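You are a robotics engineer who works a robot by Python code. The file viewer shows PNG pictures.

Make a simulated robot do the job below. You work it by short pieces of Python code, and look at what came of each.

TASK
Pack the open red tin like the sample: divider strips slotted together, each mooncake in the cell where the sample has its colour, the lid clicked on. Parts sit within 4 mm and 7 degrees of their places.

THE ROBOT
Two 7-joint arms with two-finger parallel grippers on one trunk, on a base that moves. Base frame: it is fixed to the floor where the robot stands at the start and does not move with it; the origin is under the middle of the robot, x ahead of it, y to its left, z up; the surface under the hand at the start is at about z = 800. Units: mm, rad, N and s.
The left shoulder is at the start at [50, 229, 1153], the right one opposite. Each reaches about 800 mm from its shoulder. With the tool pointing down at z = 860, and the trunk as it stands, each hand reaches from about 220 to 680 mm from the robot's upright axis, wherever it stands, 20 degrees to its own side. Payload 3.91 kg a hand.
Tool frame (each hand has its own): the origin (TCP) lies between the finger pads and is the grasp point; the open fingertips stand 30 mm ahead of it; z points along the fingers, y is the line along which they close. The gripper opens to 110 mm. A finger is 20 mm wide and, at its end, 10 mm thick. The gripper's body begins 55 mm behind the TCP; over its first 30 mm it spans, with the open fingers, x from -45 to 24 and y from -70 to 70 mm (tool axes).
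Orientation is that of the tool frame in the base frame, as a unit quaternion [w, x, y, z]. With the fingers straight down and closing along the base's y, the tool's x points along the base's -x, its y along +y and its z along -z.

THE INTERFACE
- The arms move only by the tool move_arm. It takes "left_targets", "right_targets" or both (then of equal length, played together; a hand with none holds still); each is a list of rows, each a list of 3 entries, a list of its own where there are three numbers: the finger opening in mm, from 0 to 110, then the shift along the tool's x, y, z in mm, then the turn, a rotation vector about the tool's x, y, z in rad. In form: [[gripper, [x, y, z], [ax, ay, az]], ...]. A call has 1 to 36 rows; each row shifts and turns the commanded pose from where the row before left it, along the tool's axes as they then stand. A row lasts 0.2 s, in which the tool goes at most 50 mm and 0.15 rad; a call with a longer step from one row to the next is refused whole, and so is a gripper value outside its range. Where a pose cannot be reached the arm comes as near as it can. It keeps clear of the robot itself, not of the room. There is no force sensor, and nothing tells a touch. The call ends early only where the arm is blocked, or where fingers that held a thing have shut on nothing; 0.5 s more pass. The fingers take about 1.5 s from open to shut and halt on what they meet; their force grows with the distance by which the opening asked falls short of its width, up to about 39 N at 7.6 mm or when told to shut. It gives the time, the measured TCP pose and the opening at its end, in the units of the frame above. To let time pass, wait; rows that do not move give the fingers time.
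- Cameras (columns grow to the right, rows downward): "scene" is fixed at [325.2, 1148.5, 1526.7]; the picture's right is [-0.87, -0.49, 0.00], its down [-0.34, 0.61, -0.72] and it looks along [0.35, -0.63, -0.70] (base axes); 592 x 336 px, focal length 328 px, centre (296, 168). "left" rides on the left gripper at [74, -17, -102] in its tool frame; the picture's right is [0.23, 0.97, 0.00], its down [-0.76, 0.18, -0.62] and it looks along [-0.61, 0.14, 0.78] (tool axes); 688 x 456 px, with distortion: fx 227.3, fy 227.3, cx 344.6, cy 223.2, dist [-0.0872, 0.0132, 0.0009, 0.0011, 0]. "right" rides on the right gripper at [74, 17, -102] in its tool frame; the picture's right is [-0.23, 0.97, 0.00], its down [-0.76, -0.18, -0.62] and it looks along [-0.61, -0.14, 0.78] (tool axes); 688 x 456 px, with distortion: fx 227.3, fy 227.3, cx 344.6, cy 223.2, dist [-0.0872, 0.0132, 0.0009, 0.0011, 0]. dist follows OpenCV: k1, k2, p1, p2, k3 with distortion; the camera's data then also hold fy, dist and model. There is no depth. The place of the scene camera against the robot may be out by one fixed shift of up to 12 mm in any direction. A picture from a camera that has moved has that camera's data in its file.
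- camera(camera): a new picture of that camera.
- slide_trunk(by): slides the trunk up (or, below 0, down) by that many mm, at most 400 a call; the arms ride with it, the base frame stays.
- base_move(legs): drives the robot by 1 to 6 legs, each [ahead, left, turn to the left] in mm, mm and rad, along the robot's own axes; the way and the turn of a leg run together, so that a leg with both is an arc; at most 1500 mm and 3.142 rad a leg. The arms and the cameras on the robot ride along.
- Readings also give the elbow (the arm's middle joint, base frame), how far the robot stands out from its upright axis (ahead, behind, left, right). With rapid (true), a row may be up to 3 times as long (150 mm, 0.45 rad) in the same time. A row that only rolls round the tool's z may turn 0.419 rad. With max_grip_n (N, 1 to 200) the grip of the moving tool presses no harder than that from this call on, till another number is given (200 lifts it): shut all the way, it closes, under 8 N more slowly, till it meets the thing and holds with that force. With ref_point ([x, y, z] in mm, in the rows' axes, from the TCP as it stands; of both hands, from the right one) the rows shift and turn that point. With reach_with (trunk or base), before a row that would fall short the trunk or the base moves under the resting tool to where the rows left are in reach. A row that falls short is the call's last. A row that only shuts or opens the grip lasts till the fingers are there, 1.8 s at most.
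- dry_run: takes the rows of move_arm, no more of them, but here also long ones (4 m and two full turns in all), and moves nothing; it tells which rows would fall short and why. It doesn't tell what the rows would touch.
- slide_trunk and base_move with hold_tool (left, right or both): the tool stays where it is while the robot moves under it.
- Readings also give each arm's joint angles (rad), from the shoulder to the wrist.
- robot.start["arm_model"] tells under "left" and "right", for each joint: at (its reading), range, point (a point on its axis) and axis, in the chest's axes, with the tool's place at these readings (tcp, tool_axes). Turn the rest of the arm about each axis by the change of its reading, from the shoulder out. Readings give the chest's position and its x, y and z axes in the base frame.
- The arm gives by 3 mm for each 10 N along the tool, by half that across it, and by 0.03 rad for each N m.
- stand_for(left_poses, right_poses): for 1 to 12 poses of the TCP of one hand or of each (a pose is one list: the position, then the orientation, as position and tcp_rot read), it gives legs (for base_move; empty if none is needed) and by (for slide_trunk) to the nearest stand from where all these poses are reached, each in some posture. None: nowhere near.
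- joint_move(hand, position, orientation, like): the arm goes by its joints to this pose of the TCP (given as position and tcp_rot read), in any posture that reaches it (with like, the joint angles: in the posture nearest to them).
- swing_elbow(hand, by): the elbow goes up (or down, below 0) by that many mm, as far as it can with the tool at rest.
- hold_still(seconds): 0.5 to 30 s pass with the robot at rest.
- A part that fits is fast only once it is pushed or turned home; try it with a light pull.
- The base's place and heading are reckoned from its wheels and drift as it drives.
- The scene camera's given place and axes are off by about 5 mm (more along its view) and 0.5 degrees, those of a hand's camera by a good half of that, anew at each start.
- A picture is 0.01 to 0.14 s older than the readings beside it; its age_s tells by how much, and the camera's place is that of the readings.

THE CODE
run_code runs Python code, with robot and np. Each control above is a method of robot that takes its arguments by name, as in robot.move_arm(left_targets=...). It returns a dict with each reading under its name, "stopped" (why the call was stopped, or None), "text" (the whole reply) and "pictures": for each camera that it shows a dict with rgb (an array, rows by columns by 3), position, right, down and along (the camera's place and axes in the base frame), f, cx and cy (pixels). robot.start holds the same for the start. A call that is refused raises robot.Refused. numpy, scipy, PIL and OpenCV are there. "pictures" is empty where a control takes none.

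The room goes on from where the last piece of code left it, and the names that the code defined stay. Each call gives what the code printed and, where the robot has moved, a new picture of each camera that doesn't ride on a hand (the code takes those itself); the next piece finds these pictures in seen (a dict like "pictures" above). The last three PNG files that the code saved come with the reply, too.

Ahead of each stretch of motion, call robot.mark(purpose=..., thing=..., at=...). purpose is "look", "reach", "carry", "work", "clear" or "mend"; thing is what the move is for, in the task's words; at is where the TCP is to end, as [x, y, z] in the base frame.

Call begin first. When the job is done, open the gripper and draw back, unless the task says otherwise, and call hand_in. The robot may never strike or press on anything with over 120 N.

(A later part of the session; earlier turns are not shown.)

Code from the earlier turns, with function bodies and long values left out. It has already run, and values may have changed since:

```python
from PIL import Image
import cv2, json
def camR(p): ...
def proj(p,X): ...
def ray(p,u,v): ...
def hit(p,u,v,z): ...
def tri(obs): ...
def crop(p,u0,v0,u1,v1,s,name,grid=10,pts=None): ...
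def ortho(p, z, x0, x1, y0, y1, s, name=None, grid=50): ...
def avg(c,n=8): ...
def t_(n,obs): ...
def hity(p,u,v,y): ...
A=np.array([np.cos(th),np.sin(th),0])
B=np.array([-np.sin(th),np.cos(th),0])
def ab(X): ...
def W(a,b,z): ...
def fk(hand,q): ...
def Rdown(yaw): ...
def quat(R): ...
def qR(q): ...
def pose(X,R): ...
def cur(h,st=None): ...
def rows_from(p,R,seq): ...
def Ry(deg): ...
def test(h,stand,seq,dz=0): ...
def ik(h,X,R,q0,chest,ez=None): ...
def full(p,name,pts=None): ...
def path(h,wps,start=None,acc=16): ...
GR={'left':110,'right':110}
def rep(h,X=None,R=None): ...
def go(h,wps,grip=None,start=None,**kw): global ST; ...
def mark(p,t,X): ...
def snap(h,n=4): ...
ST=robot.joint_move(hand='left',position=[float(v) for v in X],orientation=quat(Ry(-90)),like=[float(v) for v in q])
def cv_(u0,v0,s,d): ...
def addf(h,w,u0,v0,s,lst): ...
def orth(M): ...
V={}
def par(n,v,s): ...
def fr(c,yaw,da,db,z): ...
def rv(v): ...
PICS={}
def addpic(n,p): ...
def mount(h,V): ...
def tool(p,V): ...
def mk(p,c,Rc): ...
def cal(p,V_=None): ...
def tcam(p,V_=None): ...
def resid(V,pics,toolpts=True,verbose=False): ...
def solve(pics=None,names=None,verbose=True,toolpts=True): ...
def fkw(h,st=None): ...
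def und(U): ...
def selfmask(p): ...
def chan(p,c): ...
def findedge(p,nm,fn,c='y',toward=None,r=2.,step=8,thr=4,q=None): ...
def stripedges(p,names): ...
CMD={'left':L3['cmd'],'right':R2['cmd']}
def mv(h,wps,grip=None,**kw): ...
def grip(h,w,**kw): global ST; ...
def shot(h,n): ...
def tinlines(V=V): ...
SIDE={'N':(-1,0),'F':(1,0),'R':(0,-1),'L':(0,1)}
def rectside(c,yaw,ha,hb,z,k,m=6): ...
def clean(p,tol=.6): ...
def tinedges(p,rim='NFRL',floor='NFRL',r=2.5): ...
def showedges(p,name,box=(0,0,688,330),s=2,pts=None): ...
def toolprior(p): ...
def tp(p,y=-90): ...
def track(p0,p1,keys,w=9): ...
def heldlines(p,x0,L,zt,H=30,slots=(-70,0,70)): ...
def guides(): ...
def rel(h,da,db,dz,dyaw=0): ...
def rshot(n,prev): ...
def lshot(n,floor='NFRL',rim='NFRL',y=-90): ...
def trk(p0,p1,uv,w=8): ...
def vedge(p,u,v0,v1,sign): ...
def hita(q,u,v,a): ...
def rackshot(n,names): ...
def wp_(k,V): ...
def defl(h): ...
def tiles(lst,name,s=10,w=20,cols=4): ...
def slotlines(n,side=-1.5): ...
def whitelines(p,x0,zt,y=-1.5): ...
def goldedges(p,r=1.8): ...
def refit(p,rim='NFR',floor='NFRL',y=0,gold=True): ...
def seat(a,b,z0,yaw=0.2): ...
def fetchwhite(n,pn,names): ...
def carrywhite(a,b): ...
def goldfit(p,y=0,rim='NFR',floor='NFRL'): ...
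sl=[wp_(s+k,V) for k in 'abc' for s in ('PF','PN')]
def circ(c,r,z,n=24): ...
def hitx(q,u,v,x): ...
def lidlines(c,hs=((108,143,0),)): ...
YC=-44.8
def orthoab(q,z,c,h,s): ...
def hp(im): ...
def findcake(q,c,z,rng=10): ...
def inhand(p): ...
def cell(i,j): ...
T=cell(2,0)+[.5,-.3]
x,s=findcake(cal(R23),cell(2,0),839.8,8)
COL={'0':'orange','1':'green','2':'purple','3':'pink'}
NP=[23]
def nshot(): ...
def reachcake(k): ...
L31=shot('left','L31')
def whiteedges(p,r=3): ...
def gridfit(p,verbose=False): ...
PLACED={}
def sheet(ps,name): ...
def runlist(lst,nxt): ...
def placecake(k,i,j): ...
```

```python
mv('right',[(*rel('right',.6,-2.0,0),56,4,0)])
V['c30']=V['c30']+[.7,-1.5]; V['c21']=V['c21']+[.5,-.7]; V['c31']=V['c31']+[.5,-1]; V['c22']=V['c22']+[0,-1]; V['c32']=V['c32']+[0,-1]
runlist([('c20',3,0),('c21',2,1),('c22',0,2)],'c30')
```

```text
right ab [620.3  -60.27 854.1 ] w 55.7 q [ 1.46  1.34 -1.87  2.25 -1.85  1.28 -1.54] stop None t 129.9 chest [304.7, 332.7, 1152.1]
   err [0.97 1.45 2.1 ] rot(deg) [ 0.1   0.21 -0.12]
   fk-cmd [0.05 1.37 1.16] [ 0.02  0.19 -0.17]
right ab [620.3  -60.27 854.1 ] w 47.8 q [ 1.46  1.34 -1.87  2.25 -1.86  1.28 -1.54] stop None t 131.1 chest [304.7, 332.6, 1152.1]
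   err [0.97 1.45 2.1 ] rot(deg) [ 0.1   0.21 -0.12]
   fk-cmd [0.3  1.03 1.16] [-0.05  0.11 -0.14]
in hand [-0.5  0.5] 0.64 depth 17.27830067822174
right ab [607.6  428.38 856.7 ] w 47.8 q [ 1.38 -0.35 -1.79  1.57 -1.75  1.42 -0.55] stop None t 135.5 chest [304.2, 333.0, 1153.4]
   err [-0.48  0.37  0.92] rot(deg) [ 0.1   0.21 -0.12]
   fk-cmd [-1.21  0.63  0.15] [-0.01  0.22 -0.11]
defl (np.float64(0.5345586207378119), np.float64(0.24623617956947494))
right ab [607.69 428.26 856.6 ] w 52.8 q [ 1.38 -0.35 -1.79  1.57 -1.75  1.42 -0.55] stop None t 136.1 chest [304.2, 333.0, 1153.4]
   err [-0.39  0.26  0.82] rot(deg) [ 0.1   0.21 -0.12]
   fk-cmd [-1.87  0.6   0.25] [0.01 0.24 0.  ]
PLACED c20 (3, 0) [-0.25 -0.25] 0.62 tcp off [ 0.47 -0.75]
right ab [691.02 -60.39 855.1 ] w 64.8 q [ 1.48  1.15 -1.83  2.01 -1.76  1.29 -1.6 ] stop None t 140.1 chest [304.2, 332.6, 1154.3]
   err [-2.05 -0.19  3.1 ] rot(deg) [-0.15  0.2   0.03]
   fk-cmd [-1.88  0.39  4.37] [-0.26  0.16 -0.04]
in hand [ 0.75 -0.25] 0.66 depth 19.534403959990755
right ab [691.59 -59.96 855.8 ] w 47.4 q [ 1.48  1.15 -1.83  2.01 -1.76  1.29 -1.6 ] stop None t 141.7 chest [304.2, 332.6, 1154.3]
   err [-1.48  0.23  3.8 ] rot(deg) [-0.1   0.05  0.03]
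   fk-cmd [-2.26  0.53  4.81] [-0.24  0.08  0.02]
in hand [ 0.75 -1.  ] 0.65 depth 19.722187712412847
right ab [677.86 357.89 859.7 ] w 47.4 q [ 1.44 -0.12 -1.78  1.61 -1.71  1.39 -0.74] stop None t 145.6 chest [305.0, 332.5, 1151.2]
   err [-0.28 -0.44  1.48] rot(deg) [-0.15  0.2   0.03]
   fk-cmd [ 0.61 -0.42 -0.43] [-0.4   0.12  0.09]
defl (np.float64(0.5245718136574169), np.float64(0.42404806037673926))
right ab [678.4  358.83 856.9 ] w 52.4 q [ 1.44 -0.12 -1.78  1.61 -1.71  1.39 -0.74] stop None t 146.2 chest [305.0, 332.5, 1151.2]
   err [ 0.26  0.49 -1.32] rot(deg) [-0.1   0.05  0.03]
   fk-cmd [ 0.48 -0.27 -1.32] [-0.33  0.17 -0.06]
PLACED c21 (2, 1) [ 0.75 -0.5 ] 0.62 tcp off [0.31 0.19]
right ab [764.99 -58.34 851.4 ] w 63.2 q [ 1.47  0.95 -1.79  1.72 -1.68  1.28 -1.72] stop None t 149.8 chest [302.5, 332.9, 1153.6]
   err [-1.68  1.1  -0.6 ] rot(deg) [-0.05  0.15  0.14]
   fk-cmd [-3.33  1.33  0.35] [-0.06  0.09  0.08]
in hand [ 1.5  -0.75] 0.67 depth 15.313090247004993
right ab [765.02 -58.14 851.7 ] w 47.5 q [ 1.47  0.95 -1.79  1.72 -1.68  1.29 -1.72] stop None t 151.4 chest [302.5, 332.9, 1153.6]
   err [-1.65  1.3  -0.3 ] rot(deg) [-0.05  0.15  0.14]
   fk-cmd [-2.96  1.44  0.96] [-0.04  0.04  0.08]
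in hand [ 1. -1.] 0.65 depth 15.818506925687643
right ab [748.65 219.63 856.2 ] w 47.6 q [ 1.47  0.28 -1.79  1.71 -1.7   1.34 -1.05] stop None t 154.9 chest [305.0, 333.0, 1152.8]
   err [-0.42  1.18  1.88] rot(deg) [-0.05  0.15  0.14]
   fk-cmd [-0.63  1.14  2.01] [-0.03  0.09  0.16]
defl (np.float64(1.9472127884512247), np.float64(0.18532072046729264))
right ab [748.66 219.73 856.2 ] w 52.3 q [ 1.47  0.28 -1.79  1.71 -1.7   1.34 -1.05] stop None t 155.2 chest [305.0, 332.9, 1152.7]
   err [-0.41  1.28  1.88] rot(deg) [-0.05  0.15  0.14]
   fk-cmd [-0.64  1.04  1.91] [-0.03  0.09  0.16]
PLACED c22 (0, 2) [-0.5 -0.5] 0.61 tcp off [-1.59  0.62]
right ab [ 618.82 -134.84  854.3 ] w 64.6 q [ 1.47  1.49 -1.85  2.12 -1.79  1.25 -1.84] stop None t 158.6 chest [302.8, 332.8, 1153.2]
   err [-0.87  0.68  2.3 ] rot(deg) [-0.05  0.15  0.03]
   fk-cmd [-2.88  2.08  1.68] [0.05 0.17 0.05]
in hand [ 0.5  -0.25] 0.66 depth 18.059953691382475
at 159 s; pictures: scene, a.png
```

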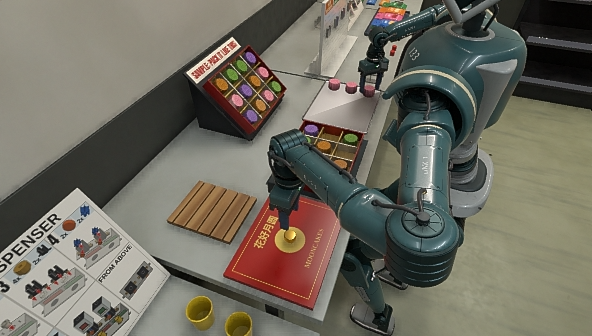

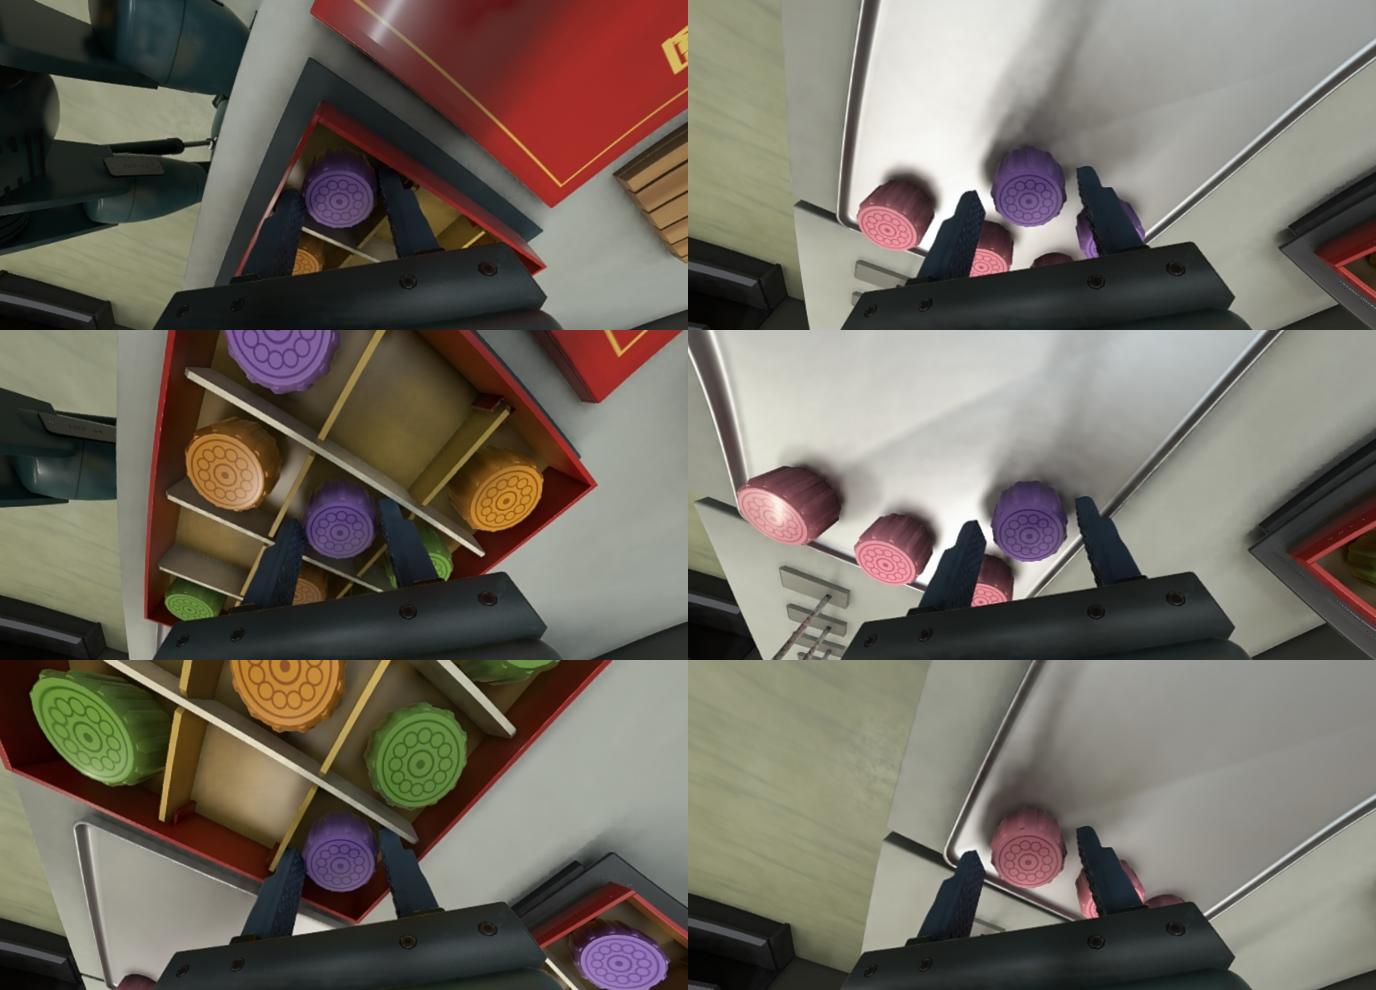

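```python
V['c32']=V['c32']+[1,0]
runlist([('c30',1,0),('c31',3,1),('c32',0,1)],None)
```

```text
right ab [ 618.93 -134.76  854.2 ] w 48.0 q [ 1.47  1.49 -1.85  2.12 -1.79  1.25 -1.83] stop None t 160.4 chest [302.8, 332.8, 1153.2]
   err [-0.76  0.76  2.2 ] rot(deg) [-0.05  0.15  0.03]
   fk-cmd [-2.7   1.77  1.68] [-0.05  0.12 -0.02]
in hand [ 0.25 -0.5 ] 0.65 depth 18.015606468414035
right ab [608.4  288.39 856.7 ] w 48.0 q [ 1.44  0.09 -1.83  2.04 -1.81  1.39 -0.52] stop None t 164.3 chest [304.5, 332.6, 1151.7]
   err [0.27 0.55 0.18] rot(deg) [-0.05  0.15  0.03]
   fk-cmd [-0.35 -0.45  0.57] [-0.03  0.21 -0.03]
defl (np.float64(0.37762743262396725), np.float64(0.2114707104130692))
right ab [608.42 288.49 856.7 ] w 53.0 q [ 1.44  0.09 -1.83  2.04 -1.81  1.39 -0.52] stop None t 164.9 chest [304.5, 332.6, 1151.7]
   err [0.28 0.65 0.18] rot(deg) [-0.05  0.15  0.03]
   fk-cmd [ 0.26 -0.54  1.01] [-0.05  0.09 -0.03]
PLACED c30 (1, 0) [ 0.25 -0.25] 0.62 tcp off [-0.01  0.31]
right ab [ 693.47 -136.44  851.5 ] w 62.6 q [ 1.54  1.26 -1.9   1.88 -1.69  1.23 -1.87] stop None t 168.6 chest [304.6, 332.9, 1153.3]
   err [ 0.18 -2.3  -0.5 ] rot(deg) [-0.15 -0.05  0.03]
   fk-cmd [ 0.32 -1.95  0.2 ] [-0.11 -0.05  0.02]
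in hand [-0.5   2.75] 0.66 depth 15.761867429139443
right ab [ 693.47 -136.44  851.9 ] w 48.1 q [ 1.54  1.26 -1.9   1.88 -1.69  1.24 -1.87] stop None t 169.9 chest [304.6, 332.9, 1153.3]
   err [ 0.18 -2.3  -0.1 ] rot(deg) [-0.2   0.1   0.03]
   fk-cmd [-0.45 -1.78  0.25] [-0.13  0.06  0.07]
in hand [-1.75  1.5 ] 0.65 depth 16.03290025817057
right ab [680.37 429.08 854.9 ] w 48.0 q [ 1.44 -0.35 -1.81  1.35 -1.65  1.36 -0.78] stop None t 174.6 chest [304.8, 332.6, 1152.4]
   err [1.22 1.39 0.37] rot(deg) [-0.2   0.1   0.03]
   fk-cmd [0.3  0.44 1.15] [-0.18  0.06  0.11]
defl (np.float64(0.7565949775367926), np.float64(0.22057194009763267))
right ab [680.38 429.18 854.9 ] w 53.1 q [ 1.44 -0.35 -1.81  1.35 -1.65  1.36 -0.78] stop None t 175.2 chest [304.8, 332.6, 1152.4]
   err [1.24 1.49 0.37] rot(deg) [-0.2   0.1   0.03]
   fk-cmd [0.89 0.73 1.66] [-0.08 -0.05  0.11]
PLACED c31 (3, 1) [-0.25  1.25] 0.6 tcp off [ 1.68 -0.77]
right ab [ 768.24 -132.39  854.1 ] w 65.1 q [ 1.52  1.04 -1.85  1.59 -1.61  1.25 -1.94] stop None t 179.5 chest [303.9, 332.0, 1154.4]
   err [0.44 1.21 2.1 ] rot(deg) [-0.15  0.21 -0.12]
   fk-cmd [-0.73  0.72  2.53] [-0.14  0.06 -0.1 ]
in hand [-1.  -1.5] 0.66 depth 17.771559934852803
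right ab [ 768.05 -132.26  854.1 ] w 48.2 q [ 1.52  1.04 -1.85  1.59 -1.61  1.25 -1.94] stop None t 181.3 chest [303.8, 332.0, 1154.4]
   err [0.25 1.34 2.1 ] rot(deg) [-0.21  0.1  -0.12]
   fk-cmd [-0.45  0.88  2.58] [-0.09 -0.05 -0.1 ]
in hand [ 0.25 -0.5 ] 0.66 depth 17.812614821683724
right ab [678.68 218.01 857.4 ] w 48.2 q [ 1.5   0.32 -1.85  1.97 -1.76  1.32 -0.81] stop None t 185.1 chest [303.8, 332.0, 1153.9]
   err [-0.2   0.12  1.09] rot(deg) [-0.1   0.05 -0.12]
   fk-cmd [-1.93  0.05  1.01] [-0.07  0.1  -0.08]
defl (np.float64(1.0476343257540748), np.float64(0.14539254913258592))
right ab [678.69 218.11 857.3 ] w 53.1 q [ 1.5   0.32 -1.85  1.97 -1.76  1.32 -0.81] stop None t 185.7 chest [303.8, 332.0, 1153.9]
   err [-0.19  0.22  0.99] rot(deg) [-0.1   0.05 -0.12]
   fk-cmd [-1.93  0.05  1.01] [-0.07  0.1  -0.08]
PLACED c32 (0, 1) [-0.25 -0.25] 0.61 tcp off [-0.37  0.09]
at 186 s; pictures: scene, a.png
```

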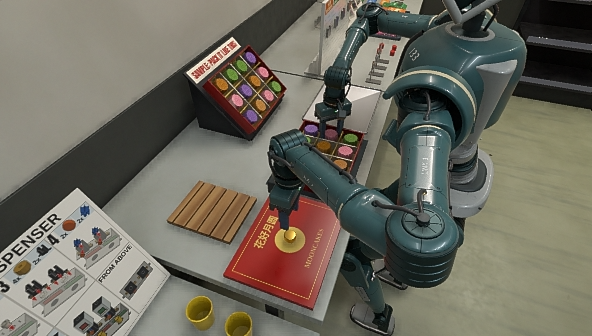

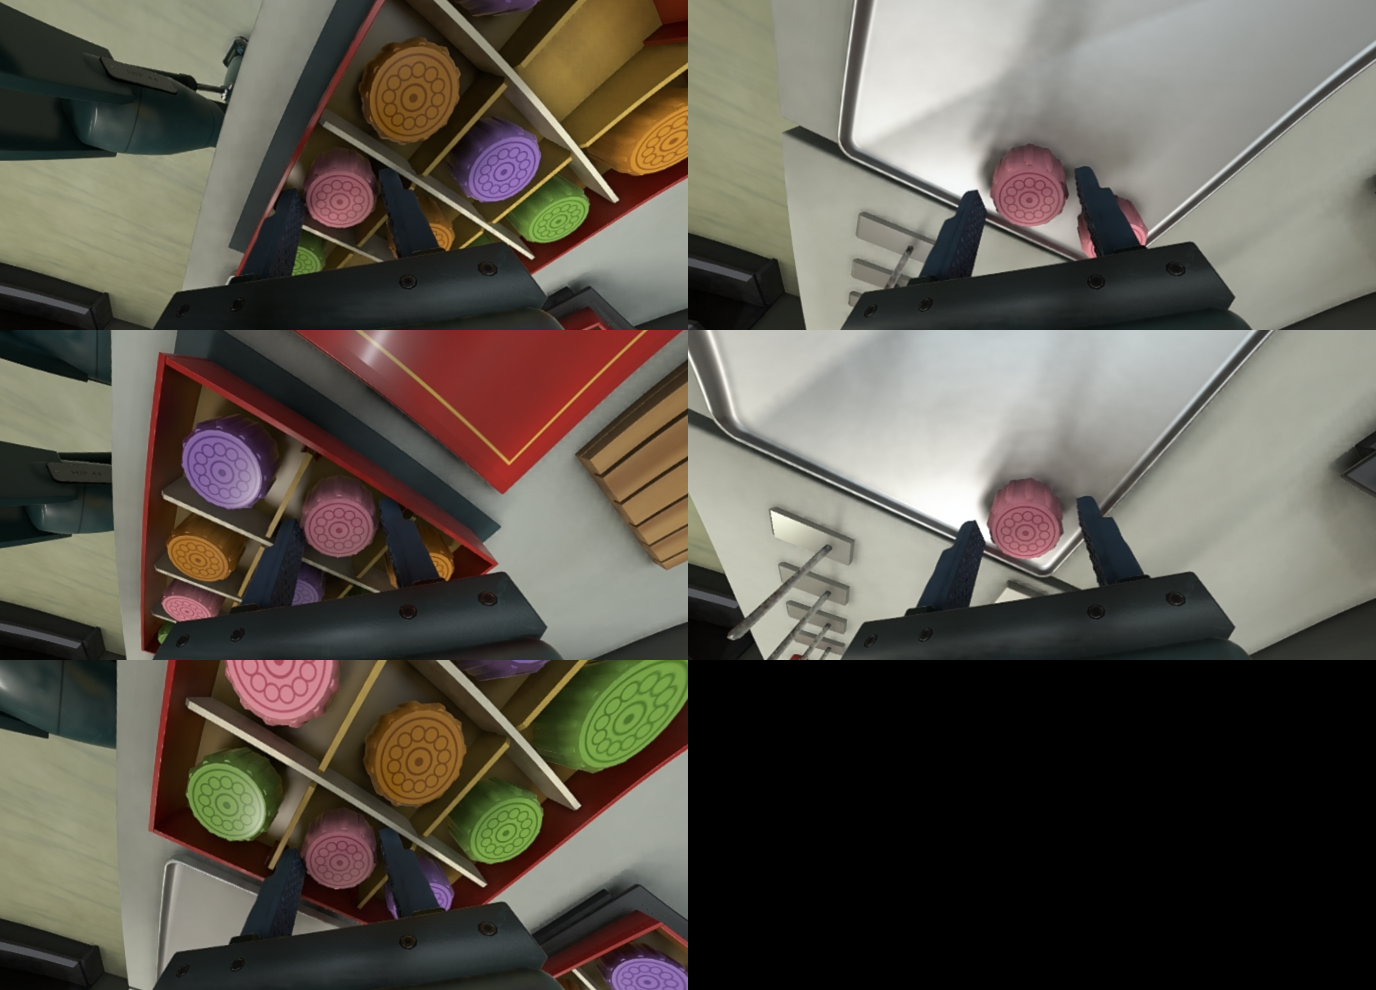

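```python
p=ab(CMD['right'][0]); g=GR['right']
mark('clear','pink mooncake',W(650,65,985))
mv('right',[(W(p[0],p[1],878),Ry(YC),g,14,0),(W(p[0],p[1],905),Ry(YC),g,25,20),(W(650,65,985),Ry(20),g,45,0)])
RV=nshot(); gridfit(RV,True)
showedges(RV,'a.png',pts=[circ(cell(i,j),21,839.8) for i in range(4) for j in range(3)])
for j in (2,1,0): print([ (findcake(cal(RV),cell(i,j),839.8,8)[0]-cell(i,j),findcake(cal(RV),cell(i,j),839.8,8)[1]) for i in (3,2,1,0)])
Image.fromarray(orthoab(cal(RV),839,[679,323],160,3)).save('b.png')
crop(avg('scene'),180,30,390,210,6,'c.png')
```

```text
right ab [648.03  65.44 988.  ] w 53.1 q [ 1.76  0.93 -1.68  2.31 -1.46  1.52 -2.26] stop None t 188.6 chest [303.8, 332.0, 1154.3]
   err [-1.97  0.44  3.  ] rot(deg) [ 0.1   0.13 -0.28]
   fk-cmd [-2.49 -0.62  3.28] [ 0.16  0.12 -0.08]
R55 rimF:0.21/0.09/3 rimR:-0.28/0.22/18 PN+:-0.12/0.09/21 PN-:-0.30/0.07/22 PF+:0.41/0.16/20 PF-:-0.04/0.13/20 Q0+:-0.20/0.05/19 Q0-:0.13/0.09/19 Q1+:-0.13/0.23/18 Q1-:0.32/0.16/18 Q2+:-0.24/0.07/19 Q2-:0.39/0.11/19
pR55 [0.89, -0.88, -0.11, 0.0, 0.0013, 0.0005] +- [0.34, 0.26, 0.44, 0.00099, 0.0012, 0.00088]
[(array([ 1.  , -0.25]), 0.22), (array([ 0.5, -1. ]), 0.29), (array([ 1.25, -0.75]), 0.32), (array([-0.25, -0.5 ]), 0.34)]
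[(array([0.25, 1.  ]), 0.29), (array([ 0.75, -0.75]), 0.42), (array([ 1.75, -1.  ]), 0.44), (array([-0.25, -0.25]), 0.43)]
[(array([-0.75,  0.  ]), 0.42), (array([-0.75, -1.  ]), 0.56), (array([ 0.25, -0.5 ]), 0.5), (array([-0.25,  0.  ]), 0.43)]
at 189 s; pictures: scene, a.png, b.png, c.png
```

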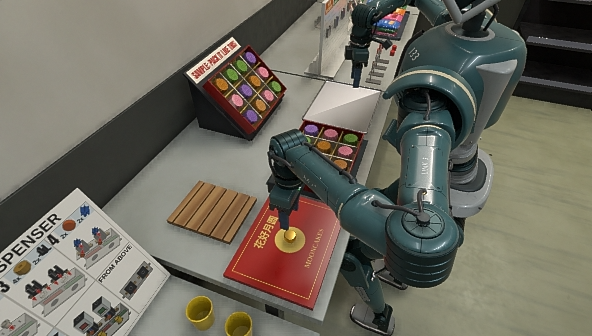

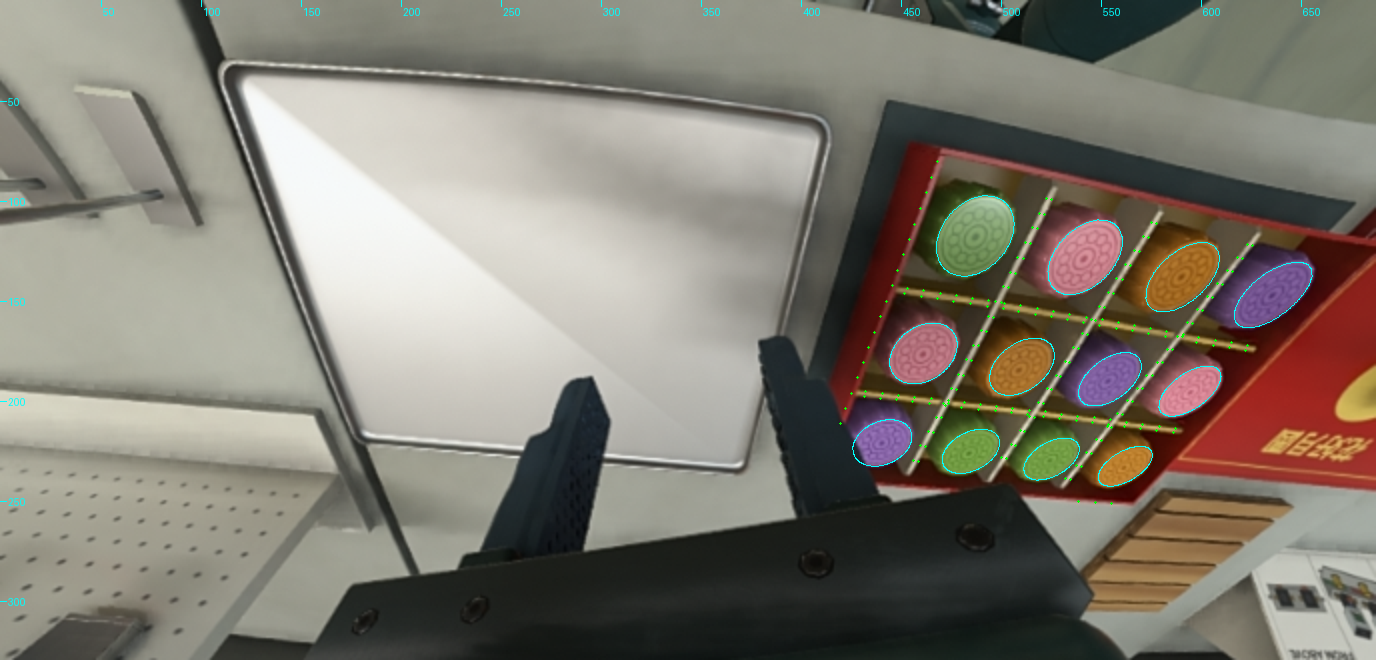

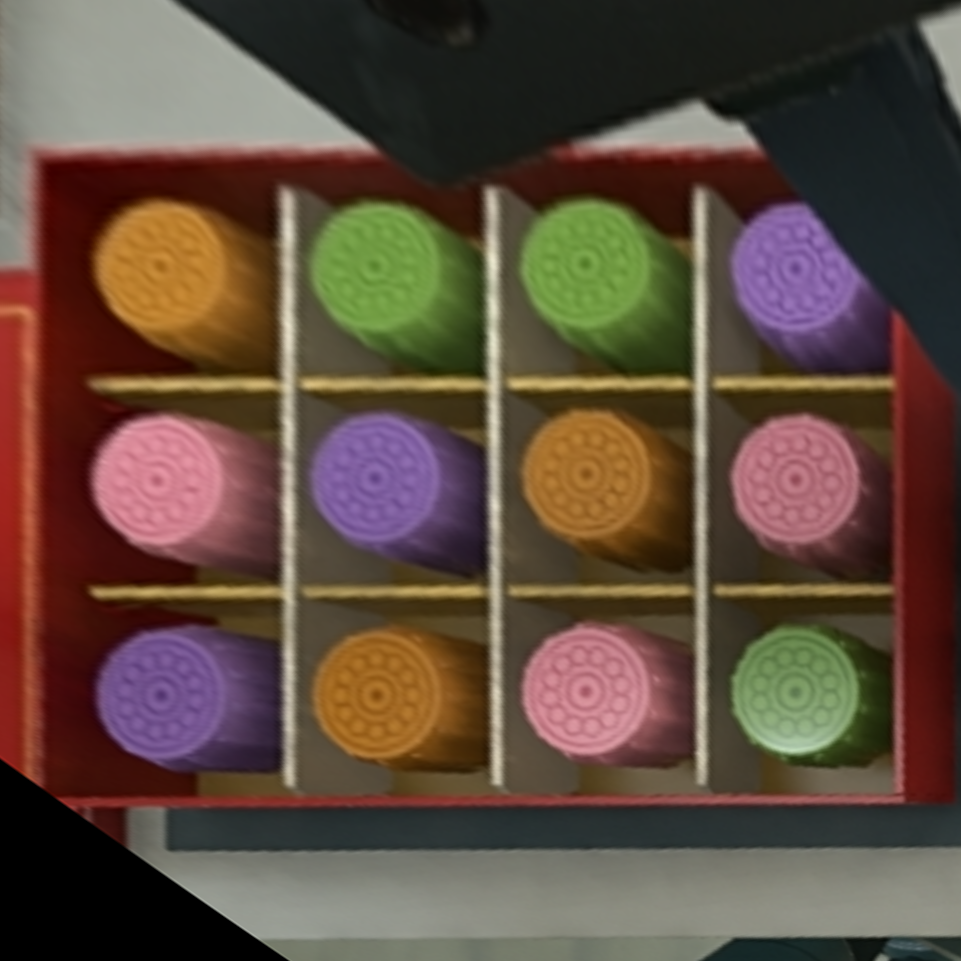

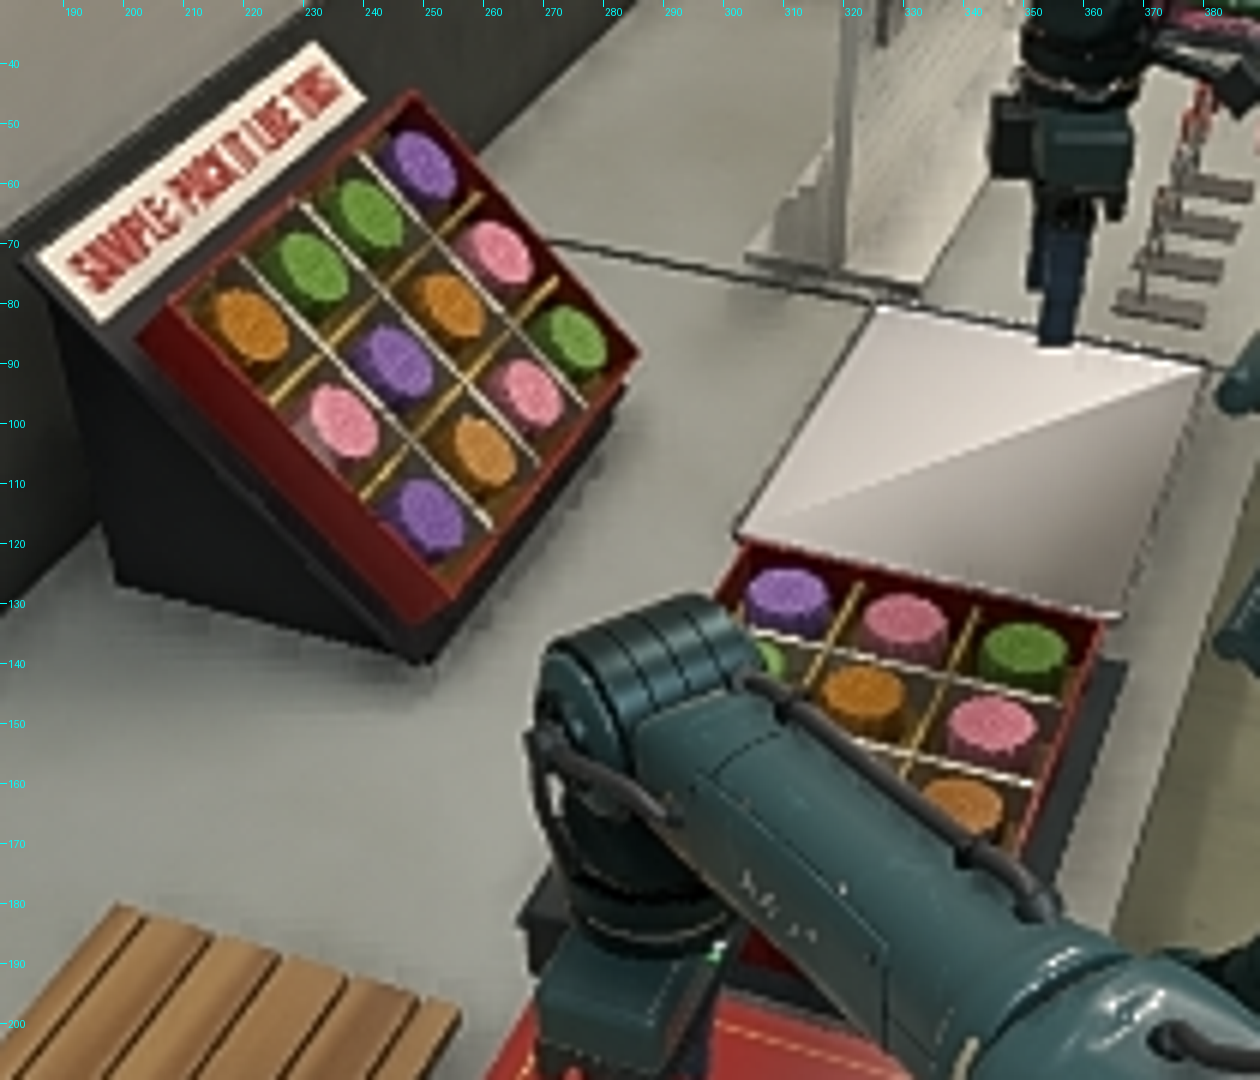

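```python
def lidpt(V,p,da,db,dz,src):
    if src=='lid': c=V['lid']; return fr(c,c[2],da,db,c[3]+dz)
    c=V[src]; return W(*(c[:3]+rv(c[3:])@np.array([da,db,dz])))
def lidedges(p,src='lid',r=2.5,sides='NFRL'):
    w='swl'+p['name']; par(w,[1.1],.6)
    for k in sides:
        sa,sb=SIDE[k]
        for s in (1,-1):
            def fn(V,p,sa=sa,sb=sb,s=s,w=w):
                ha,hb=V['lidl']+s*V[w][0]
                if sa: return lidpt(V,p,sa*ha,-hb+8,0,src),lidpt(V,p,sa*ha,hb-8,0,src)
                return lidpt(V,p,-ha+8,sb*hb,0,src),lidpt(V,p,ha-8,sb*hb,0,src)
            findedge(p,'lid'+k+'+-'[s<0],fn,'g',-s*(sa*A+sb*B),r=r,thr=8)
    clean(p,.4)
shot('left','L32')
for p in (L25,L28,L32): lidedges(p)
tinedges(L32,rim='FL',floor='')
solve(['L25','L28','L32'],['lid','lidl','pL32','swlL25','swlL28','swlL32'],True,False)
c=V['lid']
mark('reach','lid',W(c[0],c[1],844.5))
mv('left',[(W(c[0]+.3,c[1]-.5,844.3),Ry(.2),48,16,0)])
shot('left','L33')
for r in (4,2): lidedges(L33,r=r); solve(['L33'],['pL33','swlL33'],r==2,False)
tp(L33,0); showedges(L33,'a.png',pts=[circ(c,15,833)])
```

```text
L25 pts rms 0.69 {'lNR': array([-1.2,  0. ]), 'knob': array([-1.1, -0.7])}
L25 rimN:-0.06/0.10/19 flN:0.10/0.10/16 flF:-0.06/0.10/19 rimR:-0.03/0.11/28 flR:0.08/0.11/18 flL:-0.04/0.14/20 PN+:0.25/0.46/40 PN-:0.21/0.47/43 PF+:-0.08/0.25/17 PF-:-0.06/0.30/28 lidN+:0.56/0.07/5 lidN-:-0.33/0.03/5 lidF+:0.62/0.07/17 lidF-:-0.48/0.10/17 lidR+:0.42/0.18/27 lidR-:-0.39/0.04/26 lidL+:-0.80/0.05/7 lidL-:0.89/0.07/7
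L28 pts rms 0.47 {}
L28 rimN:-0.08/0.10/6 flN:0.12/0.12/8 flF:-0.02/0.07/17 rimR:-0.00/0.10/21 flR:-0.02/0.09/19 flL:0.01/0.09/18 PN+:0.05/0.13/45 PN-:-0.05/0.09/45 PF+:0.08/0.12/29 PF-:-0.08/0.09/29 lidN+:0.30/0.24/14 lidN-:-0.44/0.10/14 lidF+:0.52/0.08/19 lidF-:-0.55/0.13/19 lidR+:0.35/0.13/28 lidR-:-0.12/0.09/27 lidL+:-0.82/0.05/12 lidL-:0.85/0.05/12
L32 lidN+:0.30/0.07/23 lidN-:-0.29/0.06/24 lidF+:0.43/0.09/16 lidF-:-0.46/0.08/15 lidR+:0.10/0.21/21 lidR-:-0.04/0.11/21 lidL+:-0.30/0.06/22 lidL-:0.25/0.17/21 rimF:-0.01/0.07/16 rimL:-0.03/0.10/28
lid [656.34, 647.31, 0.0043, 812.62] +- [0.093, 0.24, 0.00073, 0.13]
lidl [95.83, 130.85] +- [0.1, 0.16]
pL32 [0.16, -0.4, -0.43, -0.0005, -0.0006, 0.0001] +- [0.19, 0.27, 0.19, 0.001, 0.0011, 0.00085]
swlL25 [1.08] +- [0.054]
swlL28 [1.02] +- [0.045]
swlL32 [1.09] +- [0.049]
left ab [658.15 648.08 844.4 ] w 47.2 q [ 1.22  1.75 -1.73  2.28  1.27 -1.15  0.73] stop None t 190.5 chest [303.7, 332.0, 1154.3]
   err [1.51 1.28 0.1 ] rot(deg) [-0.01 -0.11 -0.01]
   fk-cmd [-0.34 -0.23  1.95] [-0.07 -0.04 -0.07]
L33 lidN+:0.13/0.07/23 lidN-:-0.14/0.13/24 lidR+:0.06/0.20/28 lidR-:-0.06/0.15/28 lidL+:-0.35/0.04/28 lidL-:0.36/0.16/27
pL33 [0.0871, -0.35, -0.13, -0.0006, -0.0005, -0.0003] +- [0.085, 0.24, 0.074, 0.0014, 0.0011, 0.00079]
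swlL33 [0.91] +- [0.03]
L33 [657.96 646.81 845.69] [-0.07 -0.12  0.14] cmd [656.64 646.81 844.3 ] fk [656.3  646.58 846.25]
at 190 s; pictures: scene, a.png
```

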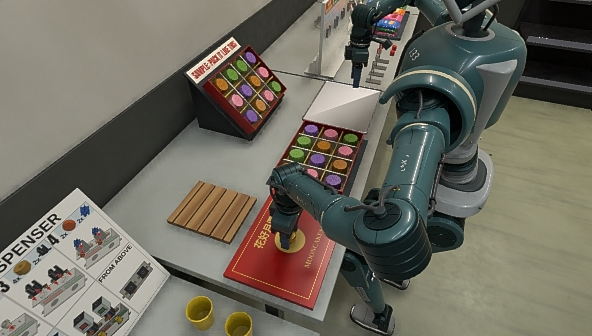

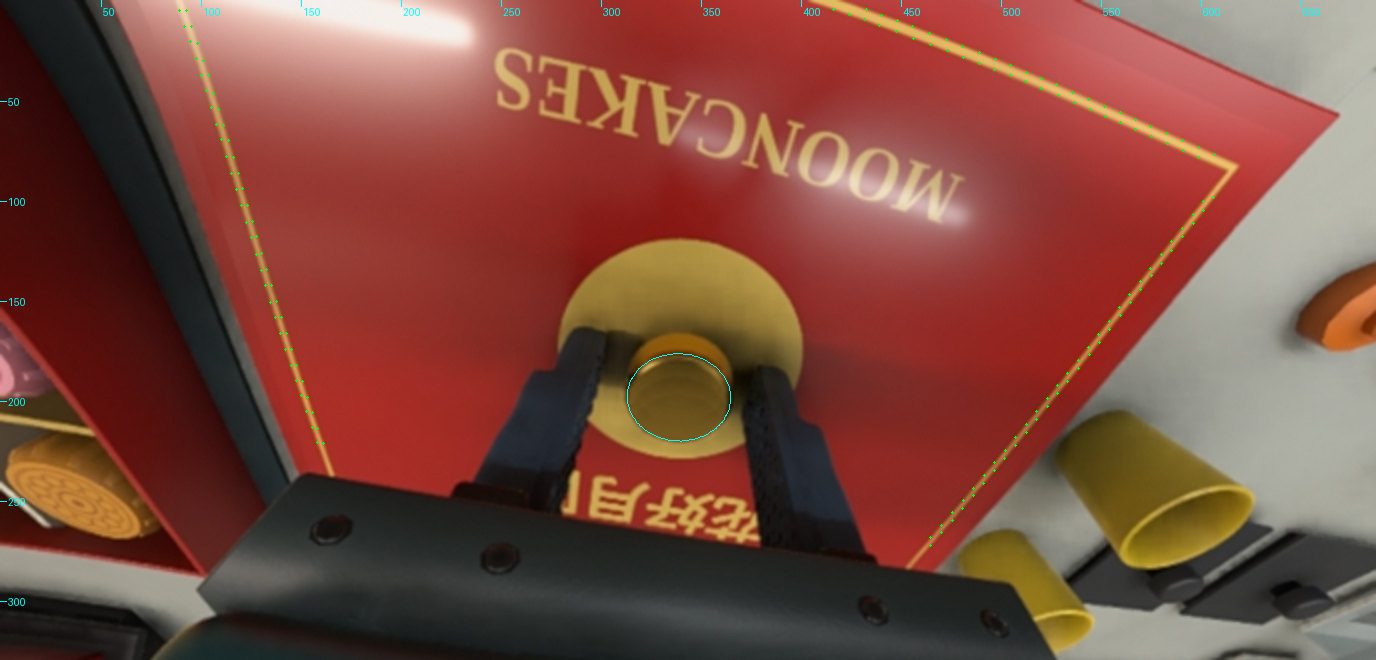

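```python
grip('left',0)
assert 27<ST['left_width']<35
p=ab(CMD['left'][0])
wp=[(W(p[0],p[1],922),Ry(.2),0,16,22),(W(680.6,323.4,920),Ry(.2),0,32,16),(W(680.6,323.4,896),Ry(.2),0,8,0)]
print(robot.dry_run(left_targets=path('left',wp,CMD['left']))['text'])
mark('carry','lid',W(680.6,323.4,878))
mv('left',wp)
NL=[33]
def lidcheck(tag,guess):
    NL[0]+=1; l=shot('left','L%d'%NL[0]); r=nshot()
    return l,r
l,r=lidcheck('',0)
t,R=tool(l,V); t0,R0_=tool(L33,V); c=V['lid']; x=ab(t+R@R0_.T@(W(c[0],c[1],c[3])-t0)); print(x)
cc=[x[0],x[1],.0043,x[2]]
full(cal(l),'a.png',lidlines(cc,((*V['lidl'],0),)))
crop(cal(r),380,30,688,300,4,'b.png',pts=lidlines(cc,((*V['lidl'],0),))+tinlines())
```

```text
left ab [657.23 648.01 844.6 ] w 31.0 q [ 1.22  1.75 -1.73  2.28  1.27 -1.15  0.74] stop None t 191.0 chest [303.7, 332.0, 1154.3]
   err [0.59 1.21 0.3 ] rot(deg) [-0.01 -0.11 -0.12]
   fk-cmd [-0.12 -0.16  2.09] [ 0.02 -0.15 -0.02]
every row is in reach
left ab [677.2  324.95 897.3 ] w 31.0 q [ 1.33  0.59 -1.57  2.2   1.33 -1.58  1.76] stop None t 195.0 chest [305.5, 333.5, 1152.9]
   err [-3.4   1.55  1.3 ] rot(deg) [-0.01 -0.11 -0.01]
   fk-cmd [-2.03  1.64  2.23] [ 0.01 -0.11  0.05]
[676.75 324.76 864.79]
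at 195 s; pictures: scene, a.png, b.png
```

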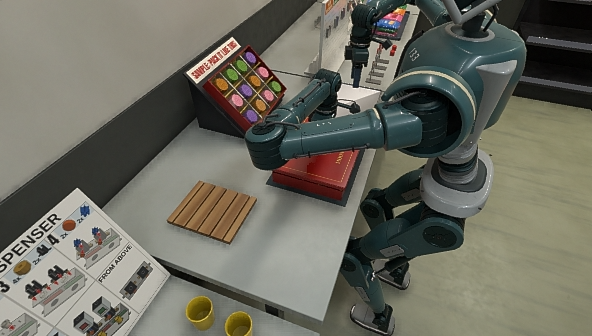

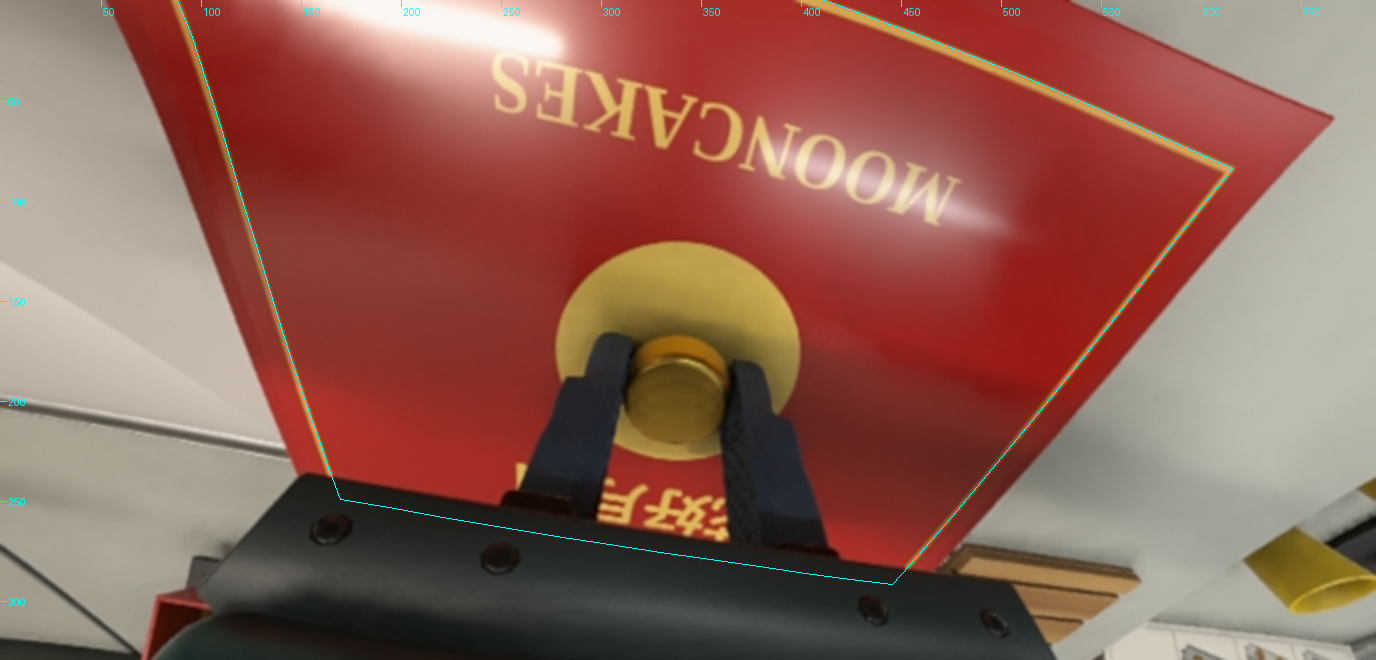

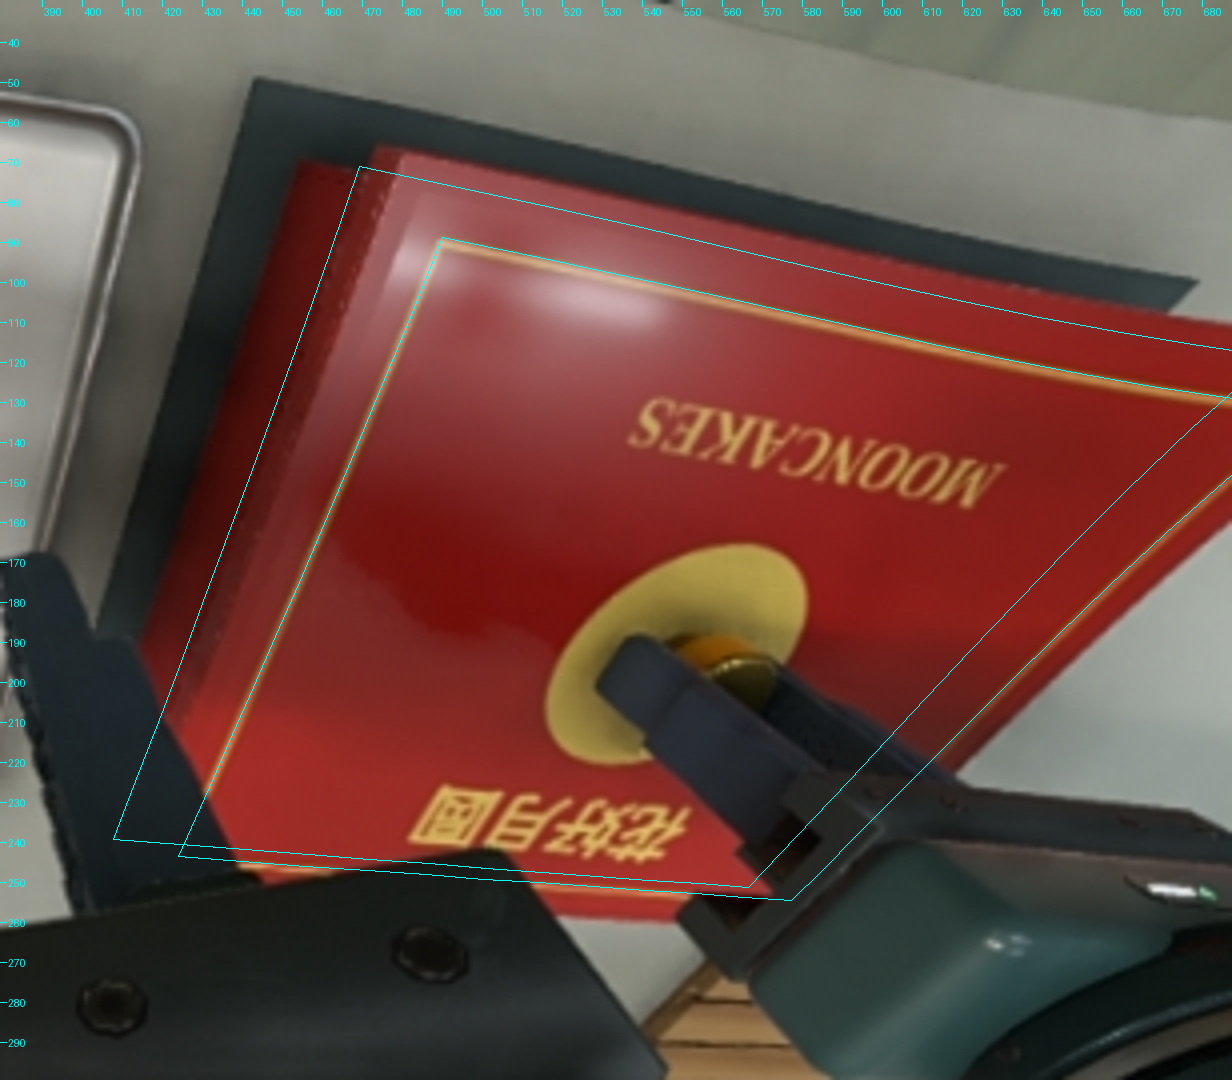

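```python
def polymask(p):
    m=np.zeros((456,688),np.uint8)
    cv2.fillPoly(m,[np.array([(0,456),(172,283),(375,250),(372,162),(398,162),(418,186),(446,240),(512,236),(560,285),(688,456)],np.int32)],1); return m>0
RV['mask']=polymask(RV)
findedge(RV,'rimN',lambda V,p: rectside(V['tin'],V['tin'][2],*V['tins'],V['tin'][3],'N'),'r',A,r=2,thr=6)
findedge(RV,'rimF',lambda V,p: rectside(V['tin'],V['tin'][2],*V['tins'],V['tin'][3],'F'),'rg',-A,r=2,thr=6); clean(RV)
solve([RV['name']],['p'+RV['name'],'Q0','Q1','Q2'],True,False)
REF={'x%d'%i:hit(cal(RV),u,v,803) for i,(u,v) in enumerate([(443,49),(679,100),(408,62),(116,36),(370,230),(182,217)])}
wp2=wp_
def wp_(k,V): return REF[k] if k[0]=='x' else wp2(k,V)
RV2=dict(RV); RV2['pts']={k:tuple(proj(cal(RV),X)) for k,X in REF.items()}
def lidfit(l,r,guess=None,useleft=True):
    r['mask']=polymask(r); track(RV2,r,list(REF),7); print('right cam shift',np.array([np.array(r['pts'][k])-RV2['pts'][k] for k in REF]).round(1).tolist())
    r['prior']=tool(RV,V); par('p'+r['name'],np.zeros(6),[.5,.5,.5,.0007,.0007,.0007]); solve([r['name']],['p'+r['name']],False,False)
    if guess is None:
        t,R=tool(l,V); guess=ab(t+R@np.array([.9,0,33.1]))
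    src='D'+r['name']; par(src,[*guess,0,0,.004],[4,4,4,.03,.03,.03])
    ps=[l,r] if useleft else [r]
    for rr in (4,2):
        for p in ps: lidedges(p,src,r=rr)
        solve([p['name'] for p in ps],[src]+(['p'+l['name']] if useleft else [])+['swl'+p['name'] for p in ps],rr==2 and [src,'p'+l['name']],False)
    d=V[src]; print('lid-tin',d[:2]-V['tin'][:2],'top',d[2].round(2),'tilt,yaw deg',np.degrees(d[3:]-[0,0,V['tin'][2]])); tp(l,0)
    return d
d=lidfit(l,r)
```

```text
R55 rimR:-0.07/0.20/18 PN+:-0.11/0.08/21 PN-:-0.28/0.06/22 PF+:0.33/0.15/20 PF-:-0.13/0.12/20 Q0+:-0.15/0.07/19 Q0-:0.16/0.08/19 Q1+:-0.22/0.07/18 Q1-:0.23/0.04/18 Q2+:-0.30/0.09/19 Q2-:0.31/0.09/19 rimN:0.11/0.16/25 rimF:0.08/0.13/5
pR55 [0.66, -0.68, -0.35, -0.0016, -0.0002, -0.0004] +- [0.29, 0.26, 0.42, 0.0013, 0.0014, 0.00085]
Q0 [252.47, 0.0032, 834.56] +- [0.93, 0.0032, 1.2]
Q1 [322.35, 0.0086, 834.37] +- [1.1, 0.0037, 1.1]
Q2 [392.26, 0.0033, 834.17] +- [1.2, 0.004, 0.96]
right cam shift [[-0.0, -0.6], [37.7, 10.4], [-0.1, -0.4], [-0.1, 0.5], [0.4, -0.0], [0.3, 0.2]]
L34 lidN+:0.16/0.07/23 lidN-:-0.15/0.11/24 lidR+:0.12/0.18/28 lidR-:-0.07/0.05/28 lidL+:-0.35/0.04/27 lidL-:0.32/0.13/27
R56 pts rms 10.08 {'x1': array([-35.7, -10.6])}
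R56 lidN+:0.26/0.09/23 lidN-:-0.29/0.10/23 lidF+:-0.18/1.27/3 lidF-:-0.23/0.08/4 lidR+:0.06/0.14/16 lidR-:-0.02/0.11/16 lidL+:-0.50/0.07/12 lidL-:0.51/0.04/12
DR56 [676.37, 323.66, 863.45, 0.0001, 0.001, 0.0071] +- [0.095, 0.35, 0.37, 0.0017, 0.0017, 0.001]
pL34 [-1.13, -0.63, -1.48, -0.0007, 0.0002, 0.0009] +- [0.14, 0.53, 0.37, 0.0015, 0.0014, 0.0011]
lid-tin [-2.47  0.29] top 863.45 tilt,yaw deg [0.01 0.06 0.21]
L34 [677.16 323.76 896.38] [-0.05 -0.1   0.26] cmd [680.6 323.4 896. ] fk [678.57 325.04 898.23]
at 195 s; pictures: none, as the robot has not moved
```

```python
REF.pop('x1'); r['pts'].pop('x1'); RV2['pts'].pop('x1')
# tin's foot (right wall on the mat) and mat edges as references for the right camera
par('foot',[803],3)
def footedge(p): findedge(p,'foot',lambda V,p: rectside(V['tin'],V['tin'][2],*V['tins'],V['foot'][0],'R'),'rg',B,r=2.5,thr=5)
par('mat',[678.8,323.4,.0035,802.5,125,160],[.1,.1,.005,.1,6,6])
def matedges(p,r=3):
    for k in 'NR':
        sa,sb=SIDE[k]; findedge(p,'mat'+k,lambda V,p,k=k: rectside(V['mat'],V['mat'][2],*V['mat'][4:],V['mat'][3],k),'y',sa*A+sb*B,r=r,thr=6)
    clean(p,.4)
print(ab(REF['x0']))
V['mat'][4:]=V['mat'][:2]-ab(REF['x0'])[:2]
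footedge(RV); matedges(RV); solve([RV['name']],['mat','foot'],True,False)
def lidfit(l,r,guess=None,useleft=True):
    r['mask']=polymask(r); r['edges']=[]; track(RV2,r,list(REF),7)
    r['prior']=tool(RV,V); par('p'+r['name'],np.zeros(6),[.5,.5,.5,.0007,.0007,.0007]); solve([r['name']],['p'+r['name']],False,False)
    footedge(r); matedges(r); solve([r['name']],['p'+r['name']],False,False)
    if guess is None:
        t,R=tool(l,V); guess=ab(t+R@np.array([.9,0,33.1]))
    src='D'+r['name']; par(src,[*guess,0,0,.004],[4,4,4,.03,.03,.03])
    ps=[l,r] if useleft else [r]
    for rr in (4,2):
        for p in ps: lidedges(p,src,r=rr)
        solve([p['name'] for p in ps],[src]+(['p'+l['name']] if useleft else [])+['swl'+p['name'] for p in ps],rr==2 and [src,'p'+l['name']],False)
    d=V[src]; print('lid-tin',d[:2]-V['tin'][:2],'top',d[2].round(2),'tilt,yaw deg',np.degrees(d[3:]-[0,0,V['tin'][2]])); tp(l,0)
    return d
d=lidfit(l,r)
```

```text
[554.59 161.09 803.  ]
R55 rimR:-0.07/0.20/18 PN+:-0.11/0.08/21 PN-:-0.28/0.06/22 PF+:0.33/0.15/20 PF-:-0.13/0.12/20 Q0+:-0.15/0.07/19 Q0-:0.16/0.08/19 Q1+:-0.22/0.07/18 Q1-:0.23/0.04/18 Q2+:-0.30/0.09/19 Q2-:0.31/0.09/19 rimN:0.11/0.16/25 rimF:0.08/0.13/5 foot:0.01/0.10/14 matN:0.00/0.08/29 matR:0.00/0.07/15
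mat [678.8, 323.4, 0.0042, 802.5, 124.77, 161.68] +- [0.1, 0.1, 0.0013, 0.1, 0.17, 0.25]
foot [803.13] +- [0.5]
L34 lidN+:0.16/0.09/23 lidN-:-0.15/0.11/24 lidR+:0.11/0.16/28 lidR-:-0.08/0.07/28 lidL+:-0.34/0.04/27 lidL-:0.33/0.11/27
R56 pts rms 0.15 {}
R56 foot:-0.01/0.09/14 matN:-0.11/0.16/29 matR:0.01/0.07/15 lidN+:0.27/0.08/23 lidN-:-0.28/0.12/23 lidF+:-0.15/1.28/3 lidF-:-0.20/0.09/3 lidR+:0.05/0.16/16 lidR-:-0.03/0.09/16 lidL+:-0.53/0.07/12 lidL-:0.51/0.06/12
DR56 [676.95, 323.84, 864.46, 0.0017, 0.0011, 0.0061] +- [0.093, 0.31, 0.32, 0.0015, 0.0017, 0.001]
pL34 [-0.6, -0.22, -0.45, -0.0004, 0.0002, 0.0003] +- [0.13, 0.46, 0.32, 0.0015, 0.0013, 0.0011]
lid-tin [-1.89  0.47] top 864.46 tilt,yaw deg [0.09 0.06 0.15]
L34 [677.75 324.1  897.41] [-0.03 -0.1   0.23] cmd [680.6 323.4 896. ] fk [678.57 325.04 898.23]
at 195 s; pictures: none, as the robot has not moved
```

```python
mv('left',[(W(681.1,323.2,888.5),Ry(.08),0,4,0)])
l,r=lidcheck('',0); d=lidfit(l,r)
```

```text
left ab [678.31 323.57 890.8 ] w 31.0 q [ 1.32  0.59 -1.58  2.19  1.31 -1.57  1.75] stop None t 195.9 chest [305.5, 333.6, 1152.9]
   err [-2.79  0.37  2.3 ] rot(deg) [-0.01 -0.11 -0.  ]
   fk-cmd [-1.08  1.02  2.46] [-0.08 -0.09 -0.04]
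L35 lidN+:0.16/0.07/23 lidN-:-0.15/0.10/24 lidR+:0.12/0.17/28 lidR-:-0.08/0.07/28 lidL+:-0.33/0.04/27 lidL-:0.32/0.16/27
R57 pts rms 0.15 {}
R57 foot:-0.01/0.10/14 matN:-0.13/0.17/29 matR:0.03/0.08/15 lidN+:0.31/0.15/24 lidN-:-0.34/0.04/24 lidF+:0.42/0.09/3 lidF-:-0.41/0.10/3 lidR+:0.00/0.14/16 lidR-:0.00/0.08/16 lidL+:-0.46/0.05/13 lidL-:0.53/0.06/13
DR57 [678.64, 322.86, 857.55, 0.0, 0.0006, 0.0047] +- [0.097, 0.32, 0.34, 0.0016, 0.0017, 0.001]
pL35 [-0.32, -0.48, -0.85, -0.0005, -0.0002, 0.001] +- [0.13, 0.49, 0.35, 0.0015, 0.0013, 0.0011]
lid-tin [-0.2  -0.52] top 857.55 tilt,yaw deg [0.   0.03 0.07]
L35 [679.42 323.   890.48] [-0.07 -0.11  0.12] cmd [681.1 323.2 888.5] fk [680.02 324.22 890.96]
at 196 s; pictures: scene
```

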